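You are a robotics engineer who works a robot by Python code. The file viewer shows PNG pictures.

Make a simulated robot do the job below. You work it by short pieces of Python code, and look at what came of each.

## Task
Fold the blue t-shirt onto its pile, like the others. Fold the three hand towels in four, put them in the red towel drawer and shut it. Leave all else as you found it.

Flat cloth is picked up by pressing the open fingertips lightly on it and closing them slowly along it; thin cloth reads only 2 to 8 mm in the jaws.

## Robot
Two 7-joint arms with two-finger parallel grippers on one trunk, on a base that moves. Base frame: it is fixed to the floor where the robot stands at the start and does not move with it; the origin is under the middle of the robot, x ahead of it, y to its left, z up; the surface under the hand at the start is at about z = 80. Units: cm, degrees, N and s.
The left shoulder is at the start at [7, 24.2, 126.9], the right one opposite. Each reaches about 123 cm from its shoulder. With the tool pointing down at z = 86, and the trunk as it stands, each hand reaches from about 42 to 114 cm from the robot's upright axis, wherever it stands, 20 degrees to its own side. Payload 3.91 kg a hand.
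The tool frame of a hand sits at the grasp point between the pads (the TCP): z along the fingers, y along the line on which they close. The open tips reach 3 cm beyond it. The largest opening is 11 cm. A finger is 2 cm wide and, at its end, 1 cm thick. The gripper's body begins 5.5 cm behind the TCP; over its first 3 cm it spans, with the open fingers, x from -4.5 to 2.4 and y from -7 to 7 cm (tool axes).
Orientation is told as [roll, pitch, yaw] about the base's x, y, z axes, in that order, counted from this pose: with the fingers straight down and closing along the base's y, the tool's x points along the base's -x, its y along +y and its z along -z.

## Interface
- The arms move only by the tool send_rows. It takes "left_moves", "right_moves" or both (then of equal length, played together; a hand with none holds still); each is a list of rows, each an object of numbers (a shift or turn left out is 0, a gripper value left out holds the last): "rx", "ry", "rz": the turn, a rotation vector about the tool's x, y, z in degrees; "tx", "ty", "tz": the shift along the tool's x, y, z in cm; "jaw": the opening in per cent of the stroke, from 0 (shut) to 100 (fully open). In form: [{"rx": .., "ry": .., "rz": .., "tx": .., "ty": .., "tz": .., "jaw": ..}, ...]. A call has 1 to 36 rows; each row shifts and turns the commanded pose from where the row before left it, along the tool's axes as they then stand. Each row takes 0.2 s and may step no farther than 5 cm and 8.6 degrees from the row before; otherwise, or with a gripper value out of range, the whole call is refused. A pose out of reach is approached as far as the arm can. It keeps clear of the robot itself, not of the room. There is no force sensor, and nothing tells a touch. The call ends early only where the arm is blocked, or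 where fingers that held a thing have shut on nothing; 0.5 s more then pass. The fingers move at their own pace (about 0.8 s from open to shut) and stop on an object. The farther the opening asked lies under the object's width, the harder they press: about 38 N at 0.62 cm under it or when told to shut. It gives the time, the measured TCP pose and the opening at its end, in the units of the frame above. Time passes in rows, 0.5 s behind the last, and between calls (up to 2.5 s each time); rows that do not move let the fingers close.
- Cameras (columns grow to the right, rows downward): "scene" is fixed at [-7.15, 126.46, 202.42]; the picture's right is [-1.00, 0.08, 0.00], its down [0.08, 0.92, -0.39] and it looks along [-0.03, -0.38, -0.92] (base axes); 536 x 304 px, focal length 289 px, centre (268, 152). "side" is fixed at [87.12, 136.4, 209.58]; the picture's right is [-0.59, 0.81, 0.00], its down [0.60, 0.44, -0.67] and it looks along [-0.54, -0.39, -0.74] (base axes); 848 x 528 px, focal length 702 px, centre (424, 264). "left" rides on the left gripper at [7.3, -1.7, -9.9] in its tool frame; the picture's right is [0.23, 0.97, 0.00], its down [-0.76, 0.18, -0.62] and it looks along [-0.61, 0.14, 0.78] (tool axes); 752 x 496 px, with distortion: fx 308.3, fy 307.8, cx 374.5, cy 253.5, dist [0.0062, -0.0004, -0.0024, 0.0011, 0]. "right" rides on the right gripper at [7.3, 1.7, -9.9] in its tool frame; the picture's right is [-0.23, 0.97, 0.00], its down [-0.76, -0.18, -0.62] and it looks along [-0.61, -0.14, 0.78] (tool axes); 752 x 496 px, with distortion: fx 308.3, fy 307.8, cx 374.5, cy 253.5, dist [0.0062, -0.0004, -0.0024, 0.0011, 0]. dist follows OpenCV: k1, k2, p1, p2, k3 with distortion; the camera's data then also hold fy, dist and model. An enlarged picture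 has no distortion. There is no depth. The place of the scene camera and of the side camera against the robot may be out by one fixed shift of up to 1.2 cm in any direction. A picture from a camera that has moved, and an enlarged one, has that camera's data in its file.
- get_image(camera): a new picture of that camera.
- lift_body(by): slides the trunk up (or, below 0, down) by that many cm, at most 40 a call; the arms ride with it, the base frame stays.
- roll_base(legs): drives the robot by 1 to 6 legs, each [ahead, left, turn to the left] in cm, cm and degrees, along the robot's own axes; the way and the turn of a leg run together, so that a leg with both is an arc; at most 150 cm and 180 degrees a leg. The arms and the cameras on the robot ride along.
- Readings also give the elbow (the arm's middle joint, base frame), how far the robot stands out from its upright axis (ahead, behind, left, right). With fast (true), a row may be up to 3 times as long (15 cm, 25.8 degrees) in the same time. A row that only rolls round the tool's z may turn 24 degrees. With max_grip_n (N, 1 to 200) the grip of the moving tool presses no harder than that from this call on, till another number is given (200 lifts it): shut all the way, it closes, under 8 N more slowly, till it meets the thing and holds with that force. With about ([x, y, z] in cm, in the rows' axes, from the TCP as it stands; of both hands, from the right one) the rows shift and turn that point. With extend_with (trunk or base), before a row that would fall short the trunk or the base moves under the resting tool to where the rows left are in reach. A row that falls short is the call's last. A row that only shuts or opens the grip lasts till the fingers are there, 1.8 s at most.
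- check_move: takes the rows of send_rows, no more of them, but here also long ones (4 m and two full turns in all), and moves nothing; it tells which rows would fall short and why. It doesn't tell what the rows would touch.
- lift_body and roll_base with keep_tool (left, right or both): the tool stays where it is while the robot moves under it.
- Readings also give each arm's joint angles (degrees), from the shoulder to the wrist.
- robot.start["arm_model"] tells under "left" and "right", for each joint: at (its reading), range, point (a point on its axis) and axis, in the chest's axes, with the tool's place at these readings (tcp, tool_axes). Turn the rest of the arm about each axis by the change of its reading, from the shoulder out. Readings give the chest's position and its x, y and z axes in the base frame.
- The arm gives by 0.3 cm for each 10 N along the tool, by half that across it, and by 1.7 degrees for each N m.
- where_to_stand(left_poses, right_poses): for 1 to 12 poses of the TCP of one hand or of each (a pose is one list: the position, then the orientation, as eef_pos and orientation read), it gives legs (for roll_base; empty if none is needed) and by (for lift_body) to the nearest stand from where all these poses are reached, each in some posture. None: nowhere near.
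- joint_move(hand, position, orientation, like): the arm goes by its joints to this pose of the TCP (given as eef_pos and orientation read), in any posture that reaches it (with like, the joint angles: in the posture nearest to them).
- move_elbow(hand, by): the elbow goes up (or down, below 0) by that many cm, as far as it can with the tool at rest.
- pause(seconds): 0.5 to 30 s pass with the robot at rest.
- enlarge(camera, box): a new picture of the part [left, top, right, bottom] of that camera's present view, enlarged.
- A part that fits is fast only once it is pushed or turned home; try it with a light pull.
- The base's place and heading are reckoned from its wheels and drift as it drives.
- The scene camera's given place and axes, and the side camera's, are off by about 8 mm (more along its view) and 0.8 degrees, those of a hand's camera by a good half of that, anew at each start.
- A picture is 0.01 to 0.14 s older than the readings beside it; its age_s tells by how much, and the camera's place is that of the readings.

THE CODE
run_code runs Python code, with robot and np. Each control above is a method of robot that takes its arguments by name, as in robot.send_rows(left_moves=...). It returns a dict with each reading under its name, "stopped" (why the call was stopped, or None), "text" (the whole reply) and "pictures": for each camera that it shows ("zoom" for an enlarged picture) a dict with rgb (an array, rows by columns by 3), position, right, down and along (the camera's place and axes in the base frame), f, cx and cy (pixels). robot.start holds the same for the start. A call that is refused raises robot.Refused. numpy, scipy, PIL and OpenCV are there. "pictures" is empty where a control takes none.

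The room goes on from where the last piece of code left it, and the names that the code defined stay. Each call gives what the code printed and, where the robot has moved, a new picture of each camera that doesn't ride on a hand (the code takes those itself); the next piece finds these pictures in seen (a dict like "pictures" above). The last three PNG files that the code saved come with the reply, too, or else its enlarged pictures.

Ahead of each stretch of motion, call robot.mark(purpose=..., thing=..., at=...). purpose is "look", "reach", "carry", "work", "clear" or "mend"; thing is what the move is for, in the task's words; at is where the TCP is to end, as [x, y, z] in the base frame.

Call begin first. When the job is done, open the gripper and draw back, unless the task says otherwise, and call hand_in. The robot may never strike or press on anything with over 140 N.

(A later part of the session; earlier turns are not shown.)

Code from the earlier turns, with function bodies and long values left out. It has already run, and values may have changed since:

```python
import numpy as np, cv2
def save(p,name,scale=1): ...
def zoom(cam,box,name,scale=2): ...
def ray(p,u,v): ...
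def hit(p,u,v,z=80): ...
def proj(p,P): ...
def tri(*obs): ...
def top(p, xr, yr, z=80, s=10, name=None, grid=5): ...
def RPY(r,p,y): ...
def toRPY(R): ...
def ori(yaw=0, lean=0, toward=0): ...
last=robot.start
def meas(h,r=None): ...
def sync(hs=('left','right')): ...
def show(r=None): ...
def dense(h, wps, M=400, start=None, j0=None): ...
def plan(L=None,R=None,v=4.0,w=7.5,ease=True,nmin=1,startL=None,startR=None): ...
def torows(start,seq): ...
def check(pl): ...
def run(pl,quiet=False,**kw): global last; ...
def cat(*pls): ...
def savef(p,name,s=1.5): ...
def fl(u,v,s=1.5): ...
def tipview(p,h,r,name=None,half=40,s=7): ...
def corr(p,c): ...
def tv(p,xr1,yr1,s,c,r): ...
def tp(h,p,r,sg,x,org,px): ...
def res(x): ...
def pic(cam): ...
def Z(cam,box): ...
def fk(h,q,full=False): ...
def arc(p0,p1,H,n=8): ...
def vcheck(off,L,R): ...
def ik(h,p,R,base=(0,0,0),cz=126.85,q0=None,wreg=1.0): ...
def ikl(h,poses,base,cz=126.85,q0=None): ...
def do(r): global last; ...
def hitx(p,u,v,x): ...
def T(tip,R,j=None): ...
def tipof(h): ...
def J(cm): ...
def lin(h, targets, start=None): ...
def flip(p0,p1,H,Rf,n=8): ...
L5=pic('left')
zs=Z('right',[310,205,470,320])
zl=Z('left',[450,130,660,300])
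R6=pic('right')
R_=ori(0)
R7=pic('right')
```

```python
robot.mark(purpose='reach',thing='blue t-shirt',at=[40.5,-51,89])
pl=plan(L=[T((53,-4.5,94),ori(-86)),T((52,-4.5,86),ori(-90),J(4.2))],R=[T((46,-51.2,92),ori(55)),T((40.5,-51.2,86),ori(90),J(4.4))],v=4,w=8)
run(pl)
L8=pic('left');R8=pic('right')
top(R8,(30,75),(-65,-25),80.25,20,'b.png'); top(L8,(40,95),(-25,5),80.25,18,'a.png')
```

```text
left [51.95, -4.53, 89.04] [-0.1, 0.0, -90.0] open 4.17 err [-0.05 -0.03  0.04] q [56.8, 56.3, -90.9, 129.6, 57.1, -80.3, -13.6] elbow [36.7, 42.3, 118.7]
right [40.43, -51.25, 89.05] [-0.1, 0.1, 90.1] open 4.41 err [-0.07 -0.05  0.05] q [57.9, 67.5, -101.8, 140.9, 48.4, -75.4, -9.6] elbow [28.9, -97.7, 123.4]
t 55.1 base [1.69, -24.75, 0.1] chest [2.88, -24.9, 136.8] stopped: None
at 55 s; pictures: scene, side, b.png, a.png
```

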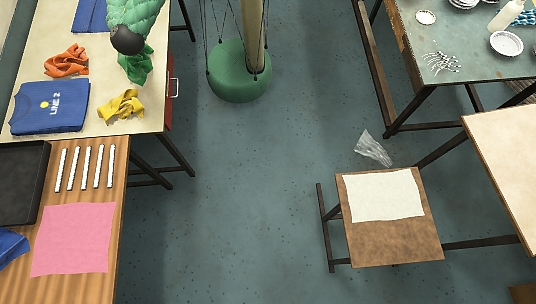

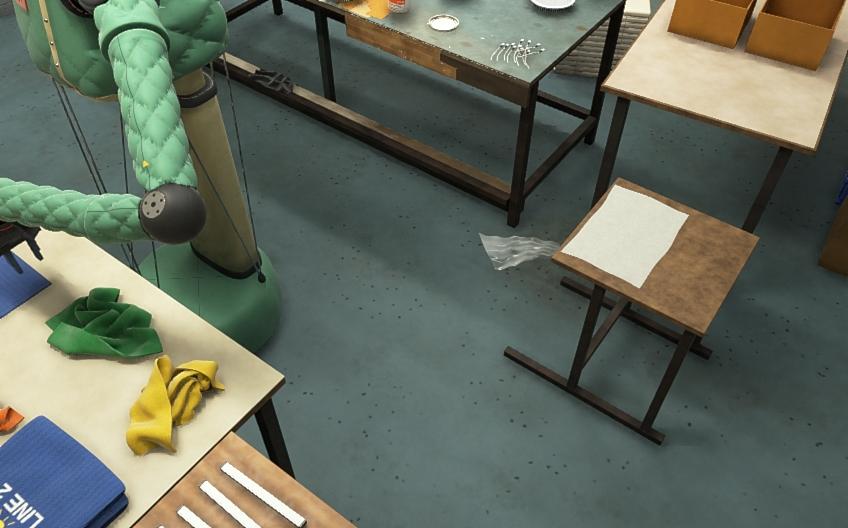

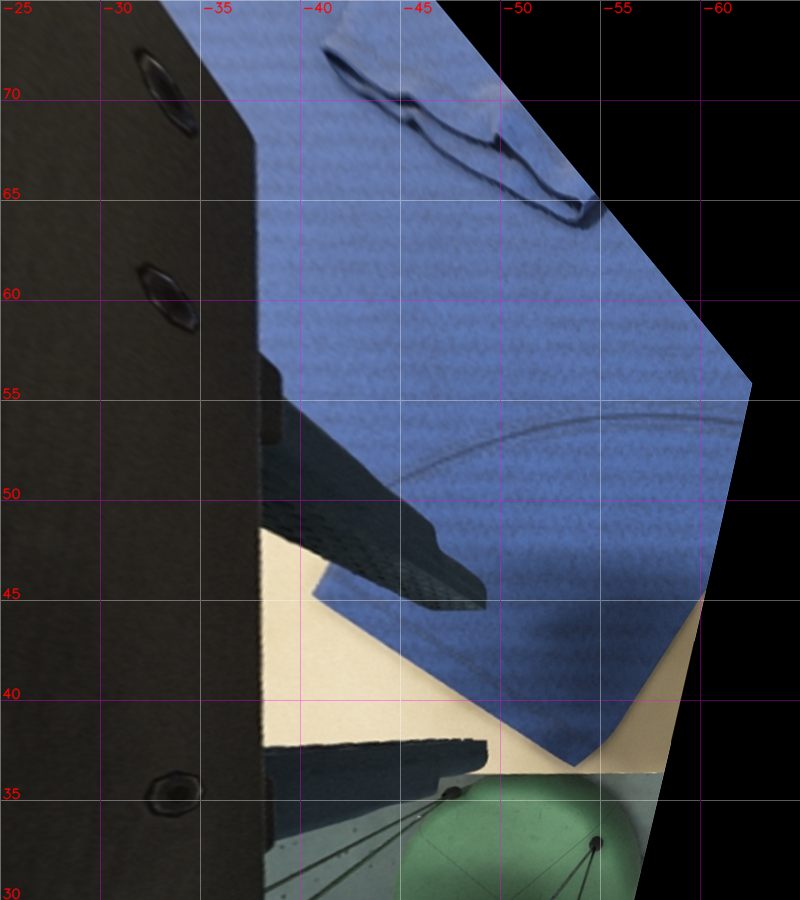

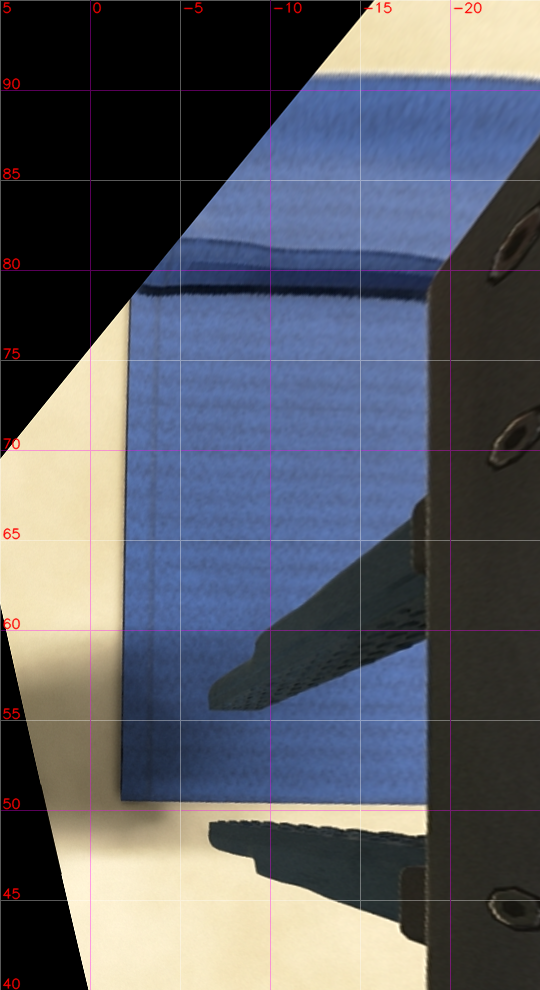

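```python
def scoop(h,edge,inward,R,op=4.2,out=0.5,z=80.1,n=8,gap=0.2):
    # edge: xy on the cloth edge; the inner finger stays put while the outer one sweeps in
    e=np.array(edge,float);d=np.array(inward,float);d/=np.linalg.norm(d)
    c0=e+d*(op/2-out); c1=e+d*(op-out-gap)
    a=T((*c0,z),R,J(op)); return a,lin(h,[(T((*c1,z),R,0),n),((None,None,0),1)],start=a),c1
Rl=ori(-90);Rr=ori(90)
aL,sL,cL=scoop('left',(50.5,-4.8),(1,0),Rl); aR,sR,cR=scoop('right',(38.2,-51.2),(1,0),Rr,op=4.4,out=0.7)
robot.mark(purpose='reach',thing='blue t-shirt',at=list(aR[0]))
up=lambda a,dz:(a[0]+np.array([0,0,dz]),)+tuple(a[1:])
run(cat(plan(L=[up(aL,1.0)],R=[up(aR,1.0)],v=3),{'left':[up(aL,0.4),aL],'right':[up(aR,0.4),aR]}),quiet=True)
robot.mark(purpose='work',thing='blue t-shirt',at=[83,-51.2,85])
run({'left':sL,'right':sR})
def foldpath(p0,p1,Rf,top=0.9,mid=0.6):
    p0=np.array(p0,float);p1=np.array(p1,float);d=np.linalg.norm((p1-p0)[:2])/2;W=[]
    for s,hh in [(0.25,mid),(0.5,top),(0.75,mid),(1,0)]:
        p=p0+(p1-p0)*s; p[2]=max(p0[2]+hh*d,p[2]) if s<1 else p1[2]; W.append(T(p,Rf(s)))
    return W
pl=plan(L=foldpath((*cL,80.3),(71.4,-4.8,82.2),lambda s:ori(-90,40*s,180)),R=foldpath((*cR,80.3),(81,-51.2,83),lambda s:ori(90,40*s,180)),v=2.6)
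c=check(pl)
if 'every row' in c['text'] and min(last['left_opening'],last['right_opening'])>0.1:
    run(pl)
L9=pic('left');R9=pic('right'); savef(L9,'l.png',1.2); savef(R9,'r.png',1.2)
```

```text
left [53.94, -4.84, 83.26] [0.3, 0.0, -90.1] open 0.54 err [-0.06 -0.04  0.16] q [54.4, 53.6, -92.6, 123.2, 53.8, -76.3, -15.4] elbow [37.5, 40.7, 116.4]
right [41.68, -51.3, 83.26] [-0.1, -0.1, 90.0] open 0.3 err [-0.02 -0.1   0.16] q [55.2, 64.7, -103.7, 134.8, 45.1, -71.1, -10.2] elbow [30.1, -96.5, 121.2]
t 58.4 base [1.69, -24.75, 0.1] chest [2.87, -24.92, 136.86] stopped: None
22 rows; every row is in reach
left [73.32, -4.89, 84.49] [-39.7, -0.3, -89.9] open 0.51 err [-0.01 -0.09 -0.01] q [62.7, 35.9, -87.9, 81.1, 98.4, -100.0, -43.9] elbow [50.0, 28.0, 115.9]
right [82.88, -51.11, 85.42] [39.9, 0.4, 90.0] open 0.3 err [-0.05  0.09  0.12] q [69.2, 31.7, -94.1, 64.0, 101.5, -102.1, -56.9] elbow [53.7, -74.4, 119.6]
t 64.0 base [1.7, -24.75, 0.1] chest [3.55, -24.84, 136.79] stopped: None
at 64 s; pictures: scene, side, l.png, r.png
```

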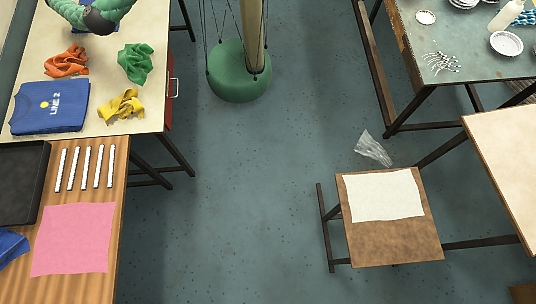

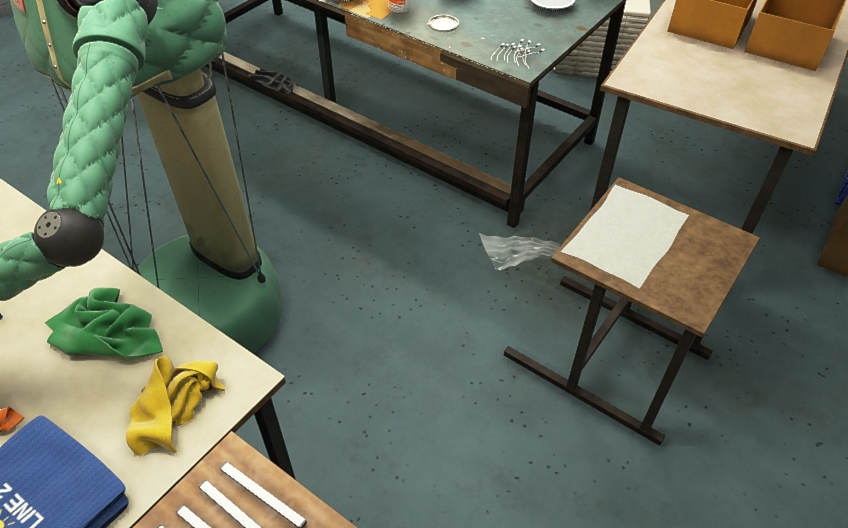

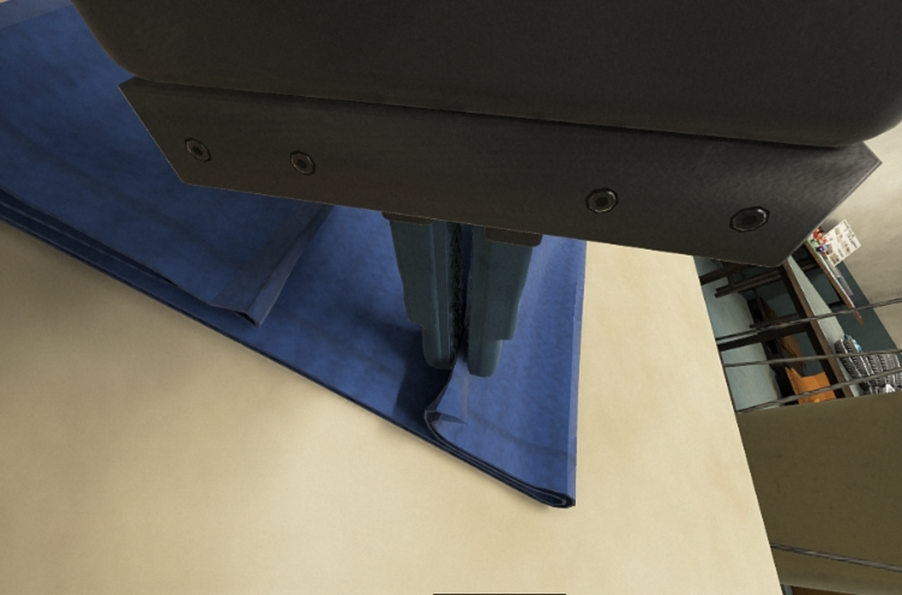

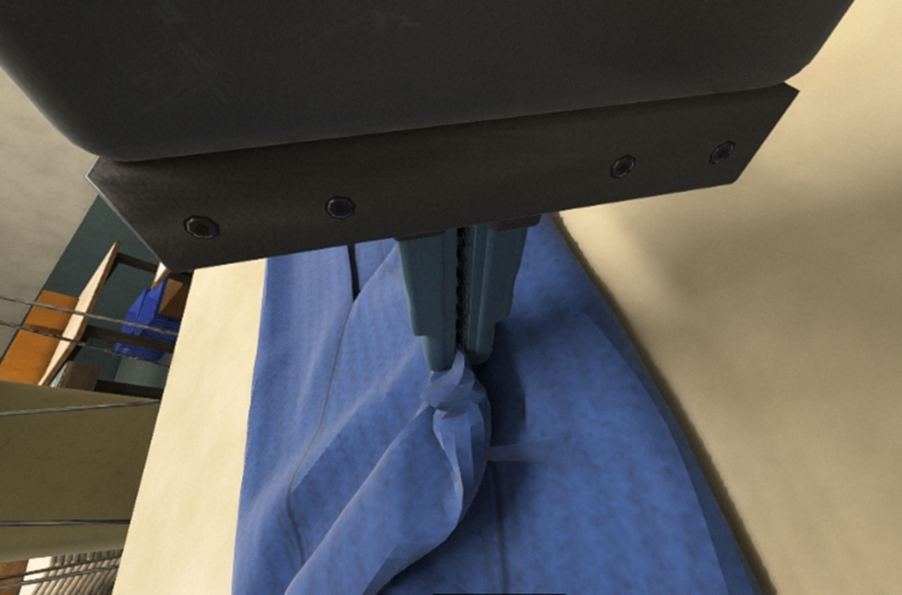

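```python
for q in [(575,503),(586,243),(257,324)]: print('L',hit(L9,*fl(*q,1.2),80.7))
for q in [(266,260),(255,350),(243,470),(232,590),(356,298)]: print('R',hit(R9,*fl(*q,1.2),80.7),hit(R9,*fl(*q,1.2),81.2))
for q in [(553,215),(640,360),(700,470),(760,590)]: print('Rfar',hit(R9,*fl(*q,1.2),80.6))
```

```text
L [62.41 -2.19 80.7 ]
L [ 61.5  -20.66  80.7 ]
L [78.03 -2.78 80.7 ]
R [ 60.17 -28.36  80.7 ] [ 61.19 -29.46  81.2 ]
R [ 59.88 -39.01  80.7 ] [ 60.9  -39.71  81.2 ]
R [ 60.03 -48.81  80.7 ] [ 61.05 -49.16  81.2 ]
R [ 60.27 -55.5   80.7 ] [ 61.29 -55.61  81.2 ]
R [ 72.9  -42.08  80.7 ] [ 73.45 -42.68  81.2 ]
Rfar [ 86.51 -46.26  80.6 ]
Rfar [ 86.42 -53.95  80.6 ]
Rfar [ 86.25 -57.44  80.6 ]
Rfar [ 86.   -60.12  80.6 ]
at 64 s; pictures: none, as the robot has not moved
```

```python
robot.mark(purpose='clear',thing='blue t-shirt',at=[68,-55,100])
Rl=ori(-90,40,180);Rr=ori(90,40,180)
p1={'left':lin('left',[(T((72.0,-4.8,82.3),Rl,J(2.2)),3),(T((75.5,-4.8,83.0),Rl,J(3)),3)]),
     'right':lin('right',[(T((82,-51.4,83.0),Rr,J(2.2)),3),(T((86,-52.5,83.2),Rr,J(2.6)),3)])}
run(p1,quiet=True)
pl=plan(L=[T((79,-4.8,88),ori(-90,30,180),J(4.2)),T((72,-6,98),ori(-70,10,180)),T((64,-10,104),ori(-50))],
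        R=[T((88,-53,88),ori(85,30,180),J(3)),T((79,-53,96),ori(45,10,180)),T((68,-53,99),ori(0),J(3))],v=4.2,w=8)
run(pl)
L10=pic('left');R10=pic('right'); savef(L10,'l.png',1.2); savef(Z('right',[200,60,540,300]),'r.png',1.5)
top(R10,(55,95),(-75,-15),81,16,'b.png')
```

```text
left [63.84, -10.01, 107.02] [-0.2, -0.2, -50.2] open 4.14 err [-0.16 -0.01  0.02] q [72.8, 48.4, -82.6, 124.0, 77.1, -91.3, 24.5] elbow [46.1, 37.4, 125.9]
right [67.9, -53.02, 102.22] [0.0, -0.1, 0.1] open 2.97 err [-0.1  -0.02  0.22] q [77.9, 59.3, -93.0, 118.2, 77.6, -81.0, 60.0] elbow [39.0, -93.7, 130.2]
t 69.9 base [1.69, -24.75, 0.1] chest [3.2, -24.94, 136.82] stopped: None
at 70 s; pictures: scene, side, l.png, r.png, b.png
```

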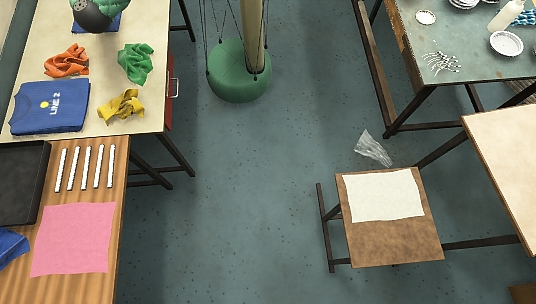

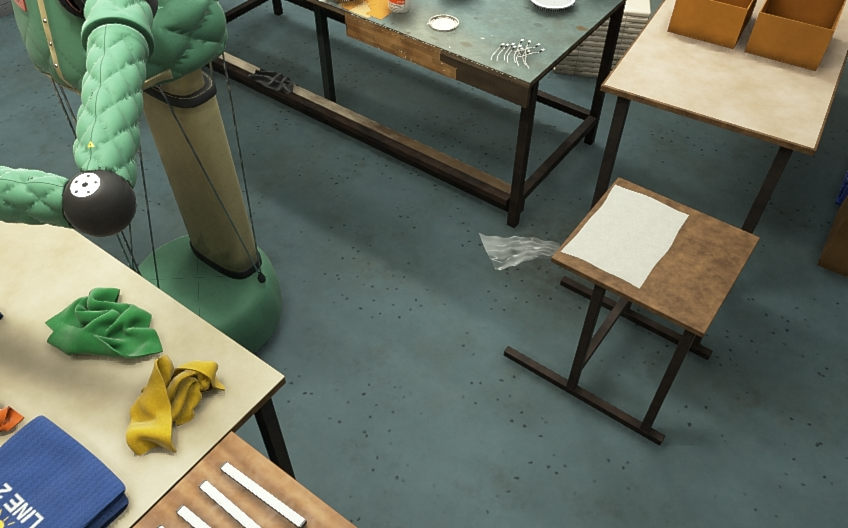

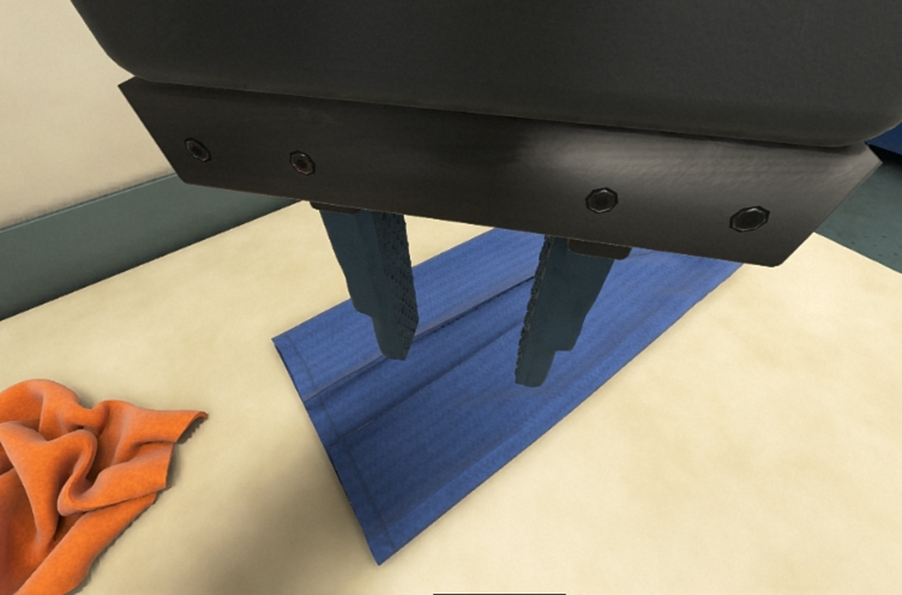

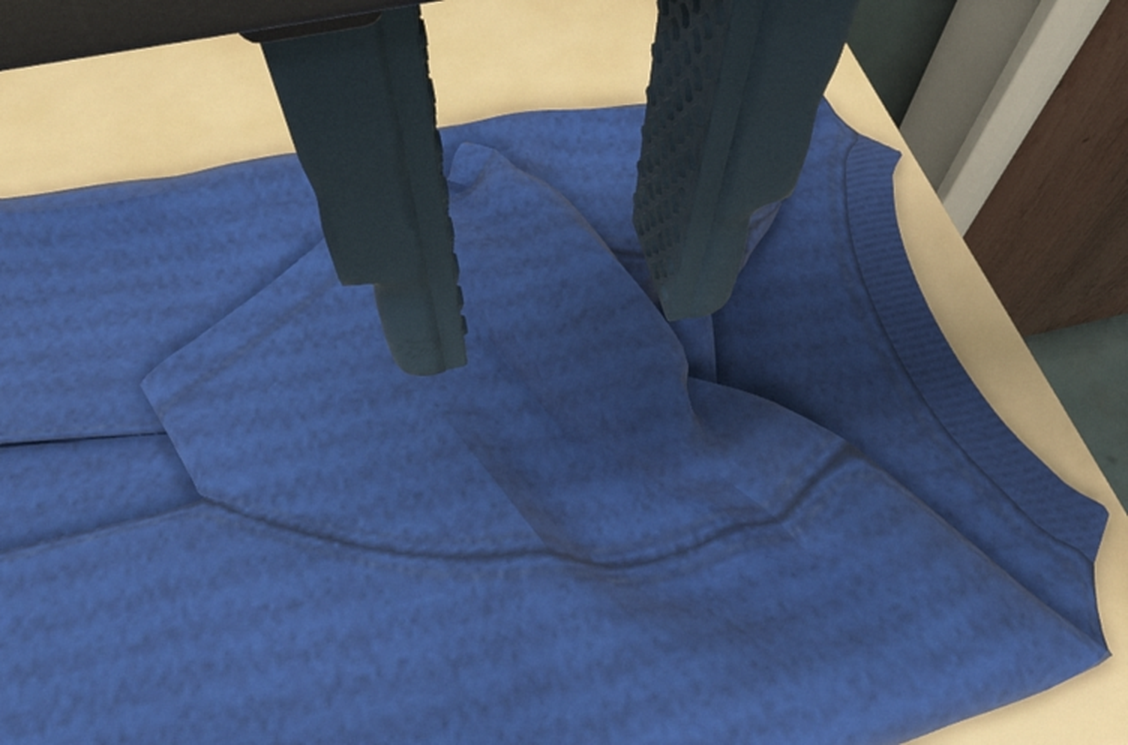

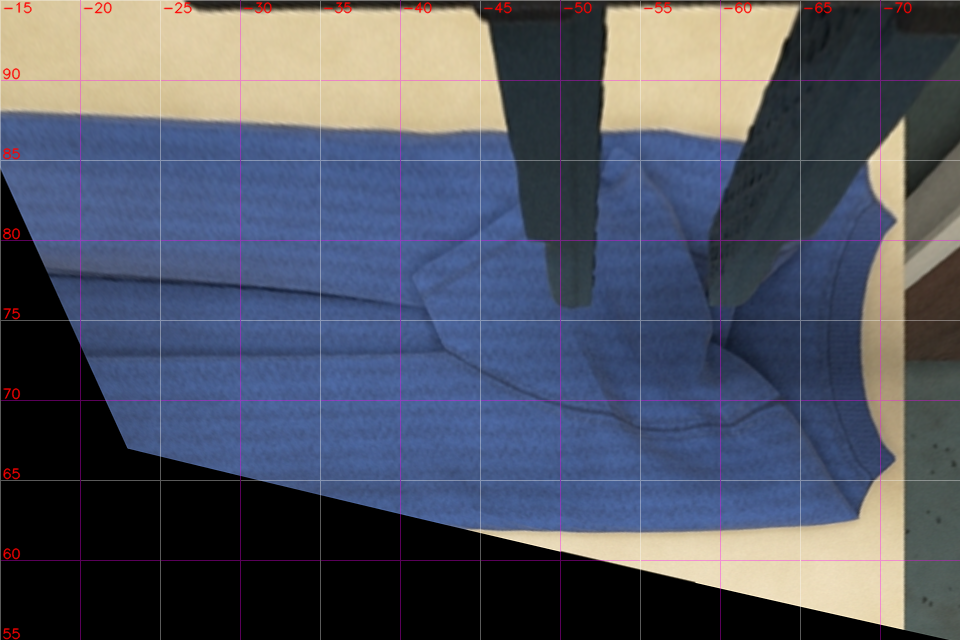

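```python
top(L10,(55,95),(-30,8),80.6,16,'a.png')
for q in [(272,339),(379,565)]: print(hit(L10,*fl(*q,1.2),80.6))
for base in [(1.7,-24.75,0),(2,-38,0)]:
  for cz in (137,):
    print(base,cz)
    ikl('left',[T((65,-4,80.3),ori(0)),T((64.5,-35,107),ori(0)),T((64,-65,82),ori(0,25,90)),T((64,-55,118),ori(0,0,90))],base,cz,q0=last['left_joint angles'])
    ikl('right',[T((86,-4,80.3),ori(0)),T((85,-35,107),ori(0)),T((84,-65,82),ori(0,25,90)),T((84,-55,118),ori(0,0,90))],base,cz,q0=last['right_joint angles'])
W=lambda x0,x1:[T((x0,-8,95),ori(0)),T((x0,-4,80.5),ori(0,6,-90)),T(((x0+x1)/2,-35,107),ori(0,10,90)),T((x1,-65,82.5),ori(0,30,90)),T((x1,-69,83),ori(0,30,90)),T((x1,-55,118),ori(0))]
vcheck((0,0,0),W(65,64),W(86,84)); vcheck((0,-12,0),W(65,64),W(86,84));
```

```text
[88.71 -2.36 80.6 ]
[63.25 -1.64 80.6 ]
(1.7, -24.75, 0) 137
Traceback (most recent call last):
  File "code27", line 7, in <module>
    ikl('left',[T((65,-4,80.3),ori(0)),T((64.5,-35,107),ori(0)),T((64,-65,82),ori(0,25,90)),T((64,-55,118),ori(0,0,90))],base,cz,q0=last['left_joint angles'])
    ~~~^^^^^^^^^^^^^^^^^^^^^^^^^^^^^^^^^^^^^^^^^^^^^^^^^^^^^^^^^^^^^^^^^^^^^^^^^^^^^^^^^^^^^^^^^^^^^^^^^^^^^^^^^^^^^^^^^^^^^^^^^^^^^^^^^^^^^^^^^^^^^^^^^^^^^^^
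  File "code10", line 14, in ikl
    for p,R in poses:
        ^^^
ValueError: too many values to unpack (expected 2)
at 70 s; pictures: a.png
```

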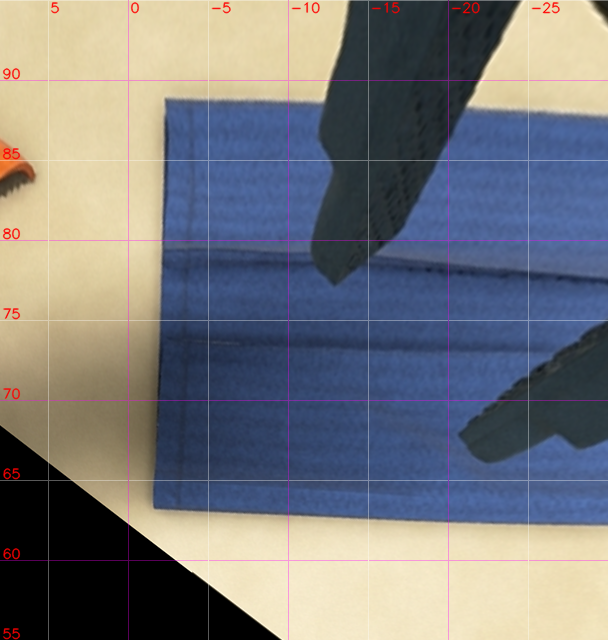

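```python
def ikl(h,poses,base,cz=126.85,q0=None):
    q=q0
    for w in poses:
        p,R=w[:2]
        q,e,a,el=ik(h,p,R,base,cz,q); print(h,np.round(p),np.round(q),'err %.1f %.1f'%(e,a),np.round(el))
for base in [(1.7,-24.75,0),(2,-38,0)]:
  for cz in (137,):
    print(base,cz)
    ikl('left',[T((65,-4,80.3),ori(0)),T((64.5,-35,107),ori(0)),T((64,-65,82),ori(0,25,90)),T((64,-55,118),ori(0,0,90))],base,cz,q0=np.array(last['left_joint angles']))
    ikl('right',[T((86,-4,80.3),ori(0)),T((85,-35,107),ori(0)),T((84,-65,82),ori(0,25,90)),T((84,-55,118),ori(0,0,90))],base,cz,q0=np.array(last['right_joint angles']))
W=lambda x0,x1:[T((x0,-8,95),ori(0)),T((x0,-4,80.5),ori(0,6,-90)),T(((x0+x1)/2,-35,107),ori(0,10,90)),T((x1,-65,82.5),ori(0,30,90)),T((x1,-69,83),ori(0,30,90)),T((x1,-55,118),ori(0))]
vcheck((0,0,0),W(65,64),W(86,84)); vcheck((0,-12,0),W(65,64),W(86,84));
```

```text
(1.7, -24.75, 0) 137
left [65. -4. 83.] [ 58.  49. -90. 111.  62. -75.  65.] err 0.0 0.0 [ 42.  38. 117.]
left [ 64. -35. 110.] [  93.   19. -102.  111.   89.  -79.   91.] err 0.0 0.0 [ 62.  14. 139.]
left [ 64. -66.  85.] [  58.  -23.  -90.   53.   54. -104.   78.] err 1.0 3.1 [ 50. -25. 111.]
left [ 64. -55. 121.] [101.  -1. -98.  93. 101. -81.  92.] err 0.0 0.0 [ 62.  -5. 147.]
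right [86. -4. 83.] [ 66.  -1. -91.  57.  70. -77.  60.] err 0.0 0.0 [ 59. -44. 115.]
right [ 85. -35. 110.] [ 91.  33. -99.  93.  90. -81.  59.] err 0.0 0.0 [ 57. -76. 136.]
right [ 84. -66.  85.] [ 51.  53. -67.  77.  94. -68.  15.] err 0.0 0.0 [ 38. -90. 115.]
right [ 84. -55. 121.] [ 101.   50. -102.   97.   97.  -86.   46.] err 0.0 0.0 [ 46. -88. 143.]
(2, -38, 0) 137
left [65. -4. 83.] [ 52.  60. -83. 110.  63. -72.  53.] err 0.0 0.0 [ 34.  32. 119.]
left [ 64. -35. 110.] [  92.   34. -102.  119.   87.  -80.   85.] err 0.0 0.0 [ 57.  14. 138.]
left [ 64. -66.  85.] [  72.  -11. -109.   72.   77.  -95.   89.] err 0.0 0.0 [ 59. -28. 119.]
left [ 64. -55. 121.] [ 103.   12. -100.  106.  101.  -79.   92.] err 0.0 0.0 [ 62.  -6. 148.]
right [86. -4. 83.] [ 65. -19. -89.  34.  69. -76.  55.] err 0.0 0.0 [ 55. -41. 116.]
right [ 85. -35. 110.] [  91.   21. -100.   88.   91.  -81.   66.] err 0.0 0.0 [ 61. -78. 137.]
right [ 84. -66.  85.] [ 52.  47. -71.  83.  89. -65.  27.] err 0.0 0.0 [ 42. -99. 113.]
right [ 84. -55. 121.] [ 101.   40. -102.   97.   98.  -85.   56.] err 0.0 0.0 [ 53. -94. 144.]
42 rows; left hand would fall short: row 16, 17, 18 (row 16: the arm would meet the robot's body; short by 4.6 cm and 2.0 degrees; the last pose is in reach with the trunk moved by -10.0 cm; with extend_with the robot looks for a place from which the rows are in reach)
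44 rows; every row is in reach
at 70 s; pictures: scene, side
```

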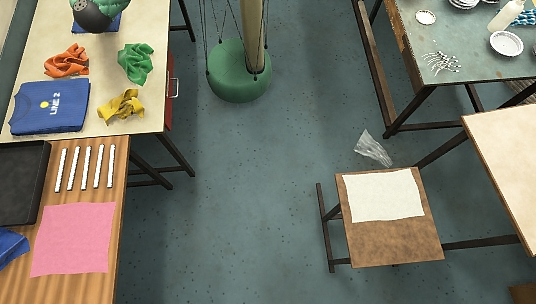

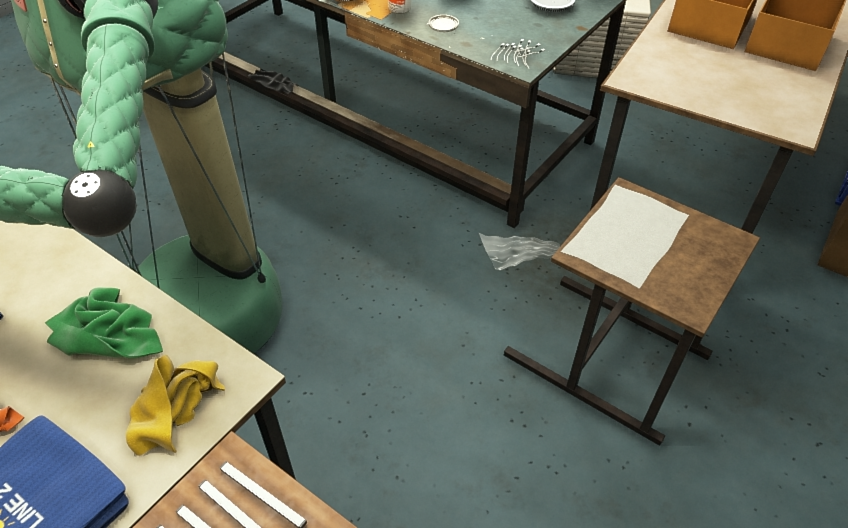

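```python
for dx in (10,16):
    vcheck((3,-12,0),[T((64,-35,107),ori(0,10,90)),T((64,-65,82.5),ori(0,30,90))],[T((85,-35,107),ori(0,10,90)),T((64+dx,-65,82.5),ori(0,30,90))])
vcheck((3,-12,0),W(66,64),W(86,84));
```

```text
20 rows; left hand would fall short: row 18 (row 18: the arm would meet the other arm; short by 3.0 cm and 1.0 degrees; another posture of the arm reaches the last pose; with extend_with the robot looks for a place from which the rows are in reach)
19 rows; every row is in reach
44 rows; every row is in reach
at 70 s; pictures: scene, side
```

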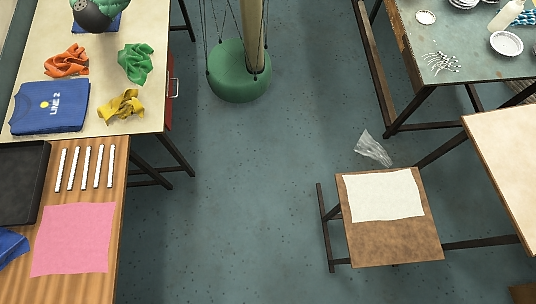

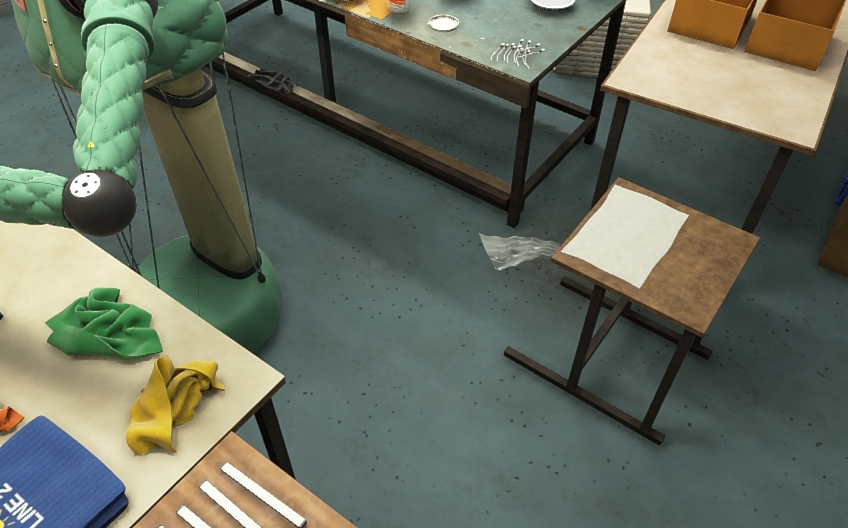

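```python
robot.mark(purpose='reach',thing='blue t-shirt',at=[86,-4,89])
do(robot.roll_base(legs=[[3,-12,0]]))
pl=plan(L=[T((66,-10,98),ori(-20)),T((65.6,-3.5,86.5),ori(0,6,-90),J(4.4))],R=[T((84,-30,97),ori(0)),T((86.4,-4,86.5),ori(0,6,-90),J(4.4))],v=4.6,w=8)
run(pl)
L11=pic('left');R11=pic('right')
top(R11,(75,95),(-20,8),80.5,25,'b.png'); top(L11,(55,78),(-20,8),80.5,25,'a.png')
```

```text
left [66.84, -22.21, 107.06] [-0.2, -0.1, -50.4] open 4.14 err [0. 0. 0.] q [72.9, 48.5, -82.6, 124.1, 77.2, -91.3, 24.5] elbow [49.2, 25.3, 126.0]
right [70.75, -65.23, 102.14] [0.0, -0.1, -0.1] open 2.97 err [0. 0. 0.] q [77.9, 59.2, -93.0, 118.2, 77.5, -81.0, 60.0] elbow [41.8, -105.8, 130.2]
t 71.9 base [4.97, -37.0, 0.1] chest [6.15, -37.02, 136.81] stopped: None
left [65.66, -3.08, 89.44] [-6.1, 0.0, 0.1] open 4.44 err [ 0.06  0.11 -0.04] q [57.0, 65.8, -83.7, 117.4, 69.8, -70.3, 53.2] elbow [33.8, 35.2, 123.3]
right [86.43, -3.48, 89.44] [-6.0, 0.0, -0.2] open 4.26 err [ 0.03  0.21 -0.04] q [72.5, -14.5, -96.3, 47.5, 75.6, -82.2, 64.7] elbow [60.8, -44.1, 121.0]
t 76.3 base [4.96, -36.97, 0.1] chest [6.22, -36.01, 136.8] stopped: None
at 76 s; pictures: scene, side, b.png, a.png
```

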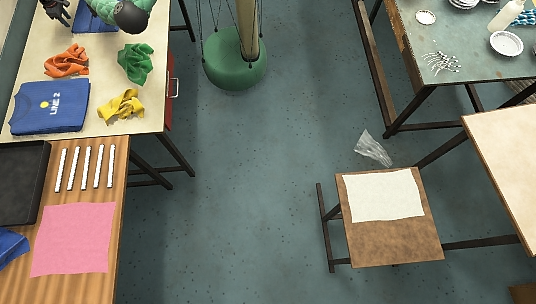

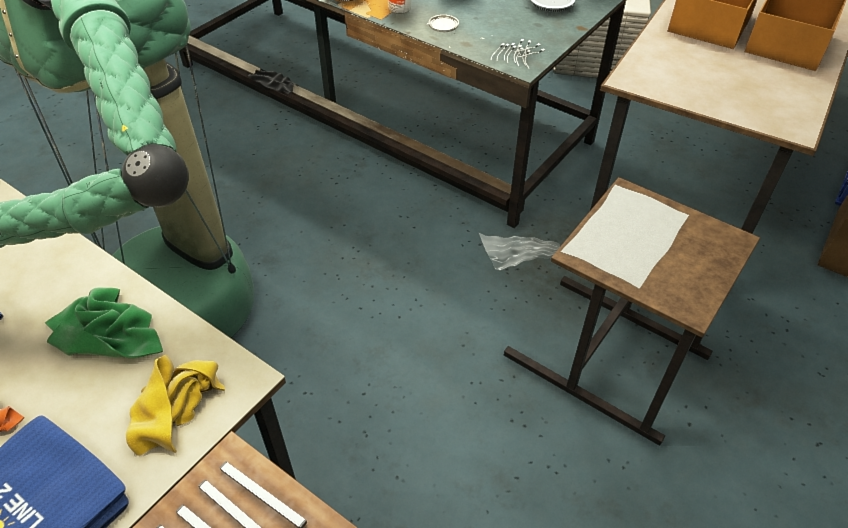

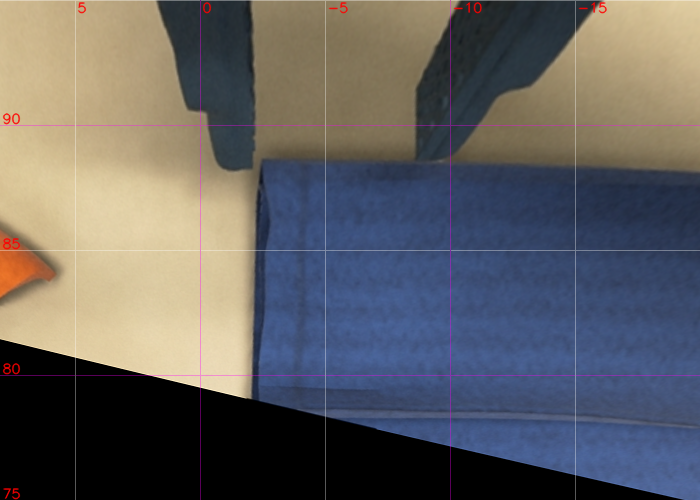

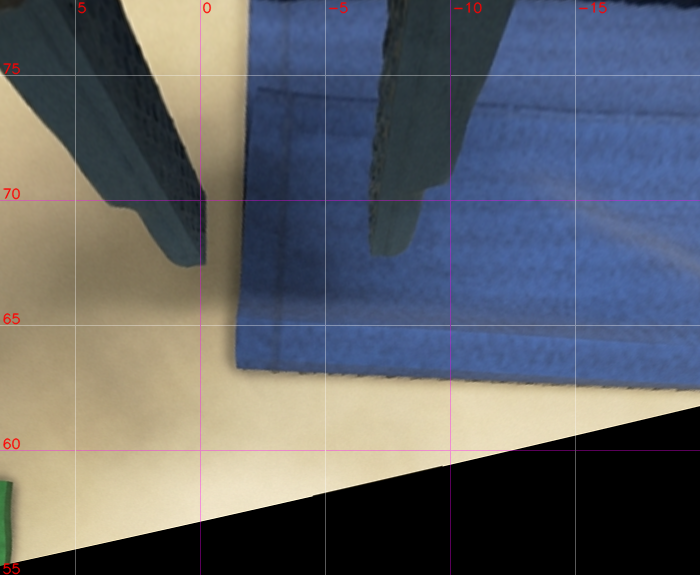

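```python
def scoop2(h,edge,head,yaw,t,op=4.4,out=0.5,press=0.2,n=8,gend=0.6,maxlean=18,z0=80.0):
    # head: heading from the edge into the cloth; t: squeezed height of the cloth under the inner finger
    d=np.array([np.cos(np.radians(head)),np.sin(np.radians(head)),0]); I=np.array([*edge,z0+t-press])+d*(op-out)
    def pose(g,j):
        th=min(np.degrees(np.arcsin(min(1,max(t-0.12,0)/(g+0.6)))),maxlean); u=d*np.cos(np.radians(th))+np.array([0,0,np.sin(np.radians(th))])
        return T(I-u*g/2,ori(yaw,th,head),j)
    a=pose(op,J(op)); seq=[]
    for k in range(1,n+1):
        g=op*(1-k/n); seq.append(pose(max(g,gend),J(g)))
    seq.append(seq[-1]); return a,seq,I
aL,sL,IL=scoop2('left',(65.5,-1.55),-90,0,0.52); aR,sR,IR=scoop2('right',(86.3,-2.25),-90,0,0.52)
robot.mark(purpose='reach',thing='blue t-shirt',at=list(aR[0]))
run(cat(plan(L=[up(aL,1.0)],R=[up(aR,1.0)],v=3),{'left':[up(aL,0.4),aL],'right':[up(aR,0.4),aR]}))
robot.mark(purpose='work',thing='blue t-shirt',at=list(sR[-1][0]))
run({'left':sL,'right':sR})
savef(Z('left',[230,60,530,260]),'l.png',1.2); savef(Z('right',[230,60,530,260]),'r.png',1.2)
```

```text
left [65.54, -2.93, 83.31] [-4.8, -0.1, 0.1] open 4.44 err [0.04 0.09 0.18] q [53.2, 63.3, -85.0, 113.3, 65.3, -67.4, 53.2] elbow [34.5, 34.0, 120.6]
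right [86.31, -3.48, 83.27] [-4.8, 0.1, -0.2] open 4.29 err [0.01 0.24 0.14] q [68.0, -16.5, -96.5, 41.1, 73.2, -78.1, 61.4] elbow [58.8, -42.3, 117.5]
t 77.6 base [4.97, -36.97, 0.1] chest [6.08, -36.06, 136.83] stopped: None
left [65.65, -3.88, 83.32] [-17.7, -0.1, 0.0] open 0.63 err [0.15 0.36 0.24] q [51.6, 65.2, -83.7, 111.7, 76.2, -56.6, 44.8] elbow [32.8, 34.9, 121.0]
right [86.3, -4.56, 83.26] [-15.7, 0.1, 0.0] open 0.57 err [0.   0.38 0.18] q [67.2, -20.8, -96.3, 34.2, 67.6, -86.7, 59.5] elbow [57.2, -38.6, 117.4]
t 84.5 base [4.97, -36.97, 0.1] chest [6.05, -35.91, 136.74] stopped: None
at 85 s; pictures: scene, side, l.png, r.png
```

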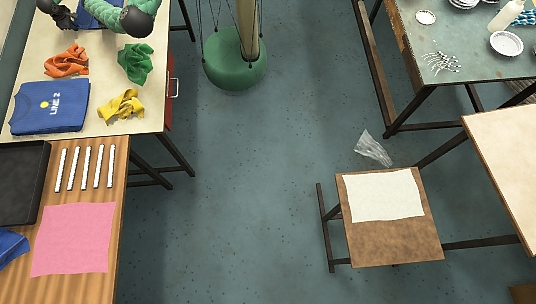

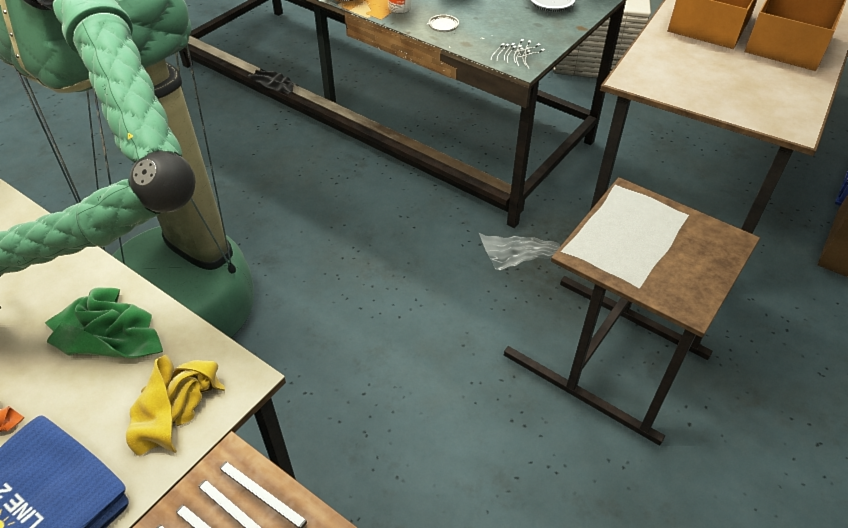

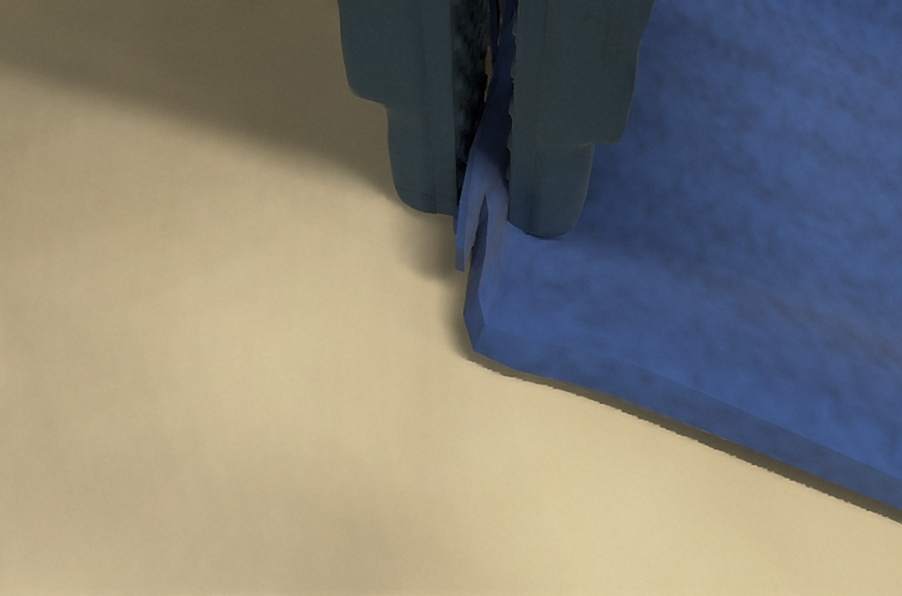

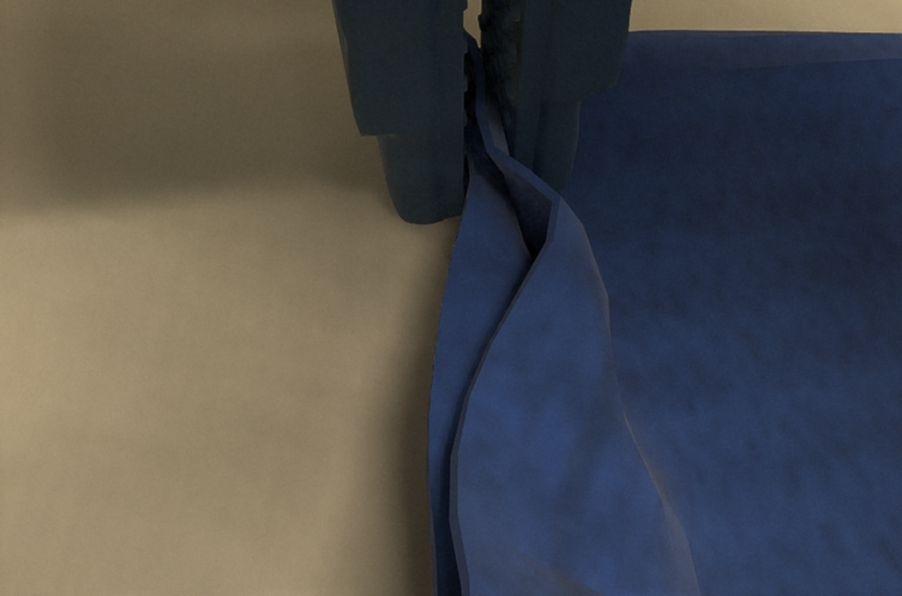

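```python
ZT=80.2
robot.mark(purpose='work',thing='blue t-shirt',at=[84.5,-67.5,85.5])
Rf=lambda s:ori(0,-16+51*s,90)
pl=plan(L=foldpath((65.5,-5.1,80.5),(63.8,-65.4,82.8),Rf,top=0.9,mid=0.56),R=foldpath((86.3,-5.8,80.5),(84.5,-65.8,82.8),Rf,top=0.9,mid=0.56),v=3.2)
c=check(pl)
if 'every row' in c['text']: run(pl)
L12=pic('left');R12=pic('right'); savef(L12,'l.png',1.3); savef(R12,'r.png',1.3)
```

```text
28 rows; every row is in reach
left [63.84, -67.14, 85.27] [34.7, 0.0, 0.0] open 0.45 err [ 0.04 -0.02  0.01] q [72.9, -16.3, -112.3, 69.3, 80.1, -102.8, 91.2] elbow [60.2, -31.2, 120.6]
right [84.53, -67.53, 83.51] [37.7, -0.2, 0.2] open 0.54 err [ 0.03 -0.01 -1.75] q [47.5, 49.6, -66.6, 82.7, 101.7, -60.7, 16.0] elbow [40.4, -100.1, 112.6]
t 90.6 base [4.96, -36.97, 0.1] chest [5.98, -37.42, 136.85] stopped: None
at 91 s; pictures: scene, side, l.png, r.png
```

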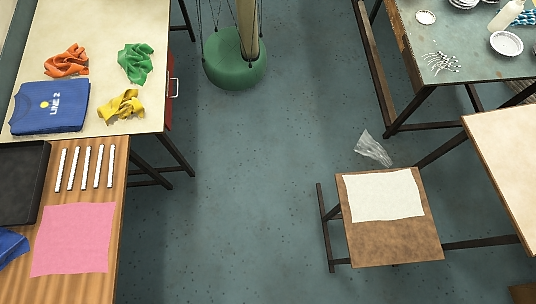

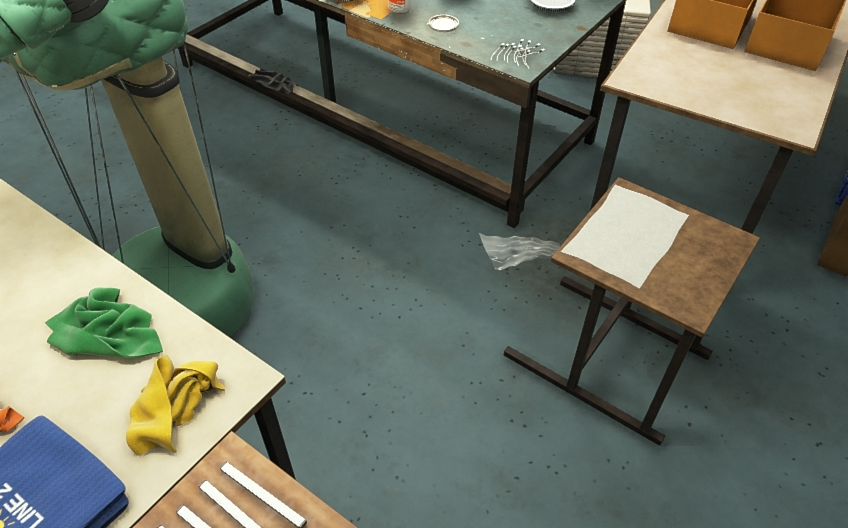

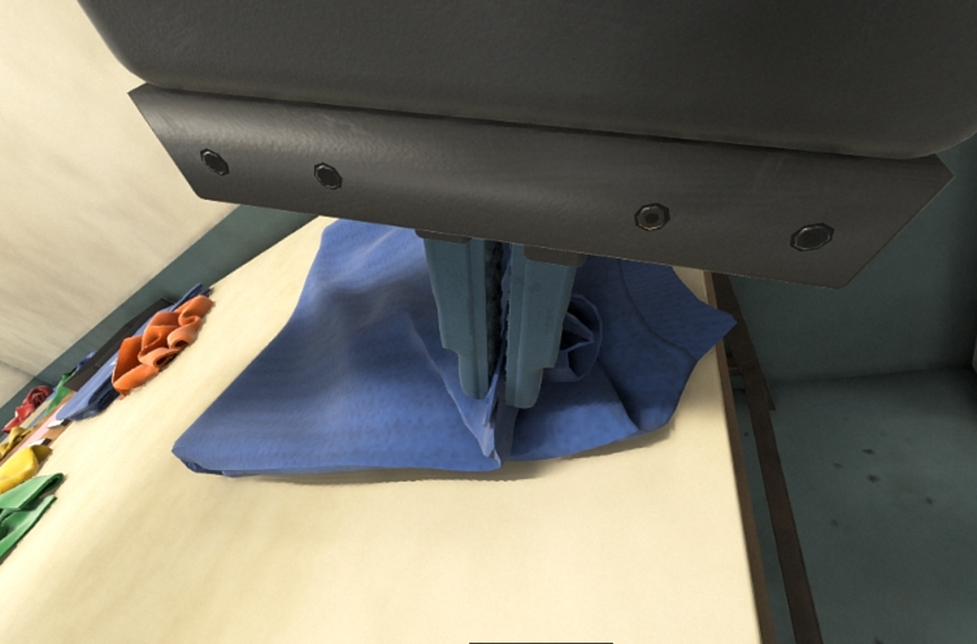

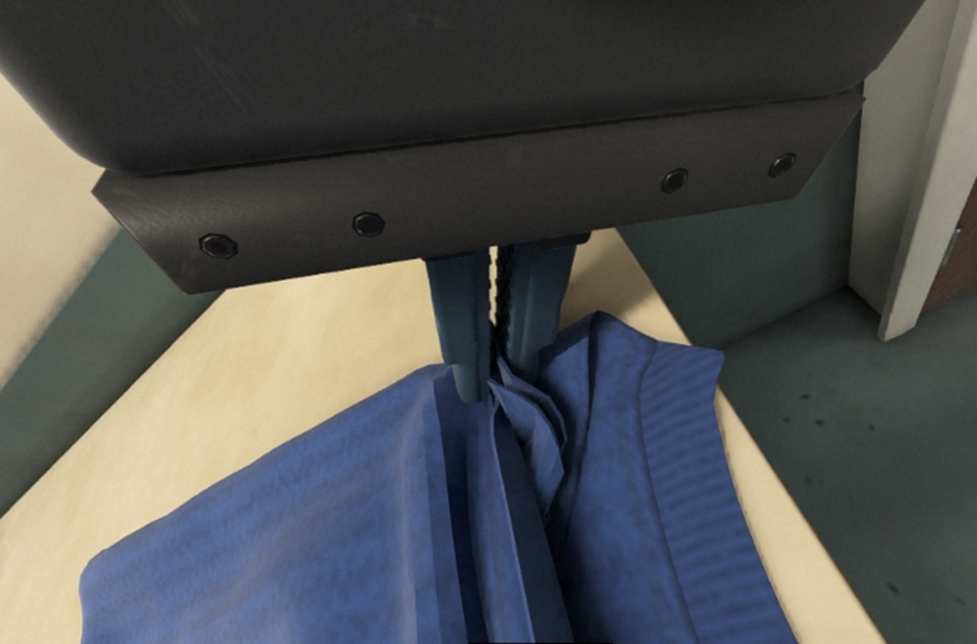

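```python
for q in [(172,451),(225,474),(500,470),(640,430),(736,322),(330,222)]: print('L',q,hit(L12,*fl(*q,1.3),80.6))
for q in [(85,570),(450,365),(597,312),(724,352),(540,352)]: print('R',q,hit(R12,*fl(*q,1.3),80.6))
print(tipof('left'),tipof('right'))
savef(Z('left',[220,100,480,300]),'l.png',1.3)
top(L12,(55,95),(-76,-28),81,18,'a.png');top(R12,(70,95),(-76,-28),81,18,'b.png')
```

```text
L (172, 451) [ 63.43 -25.98  80.6 ]
L (225, 474) [ 61.27 -40.96  80.6 ]
L (500, 470) [ 61.42 -64.6   80.6 ]
L (640, 430) [ 62.67 -69.71  80.6 ]
L (736, 322) [ 66.21 -72.82  80.6 ]
L (330, 222) [101.24 -20.75  80.6 ]
R (85, 570) [ 88.98 -23.25  80.6 ]
R (450, 365) [ 86.35 -63.5   80.6 ]
R (597, 312) [ 84.84 -70.05  80.6 ]
R (724, 352) [ 81.65 -72.62  80.6 ]
R (540, 352) [ 84.62 -67.57  80.6 ]
[ 63.84 -65.43  82.8 ] [ 84.53 -65.7   81.14]
at 91 s; pictures: l.png, a.png, b.png
```

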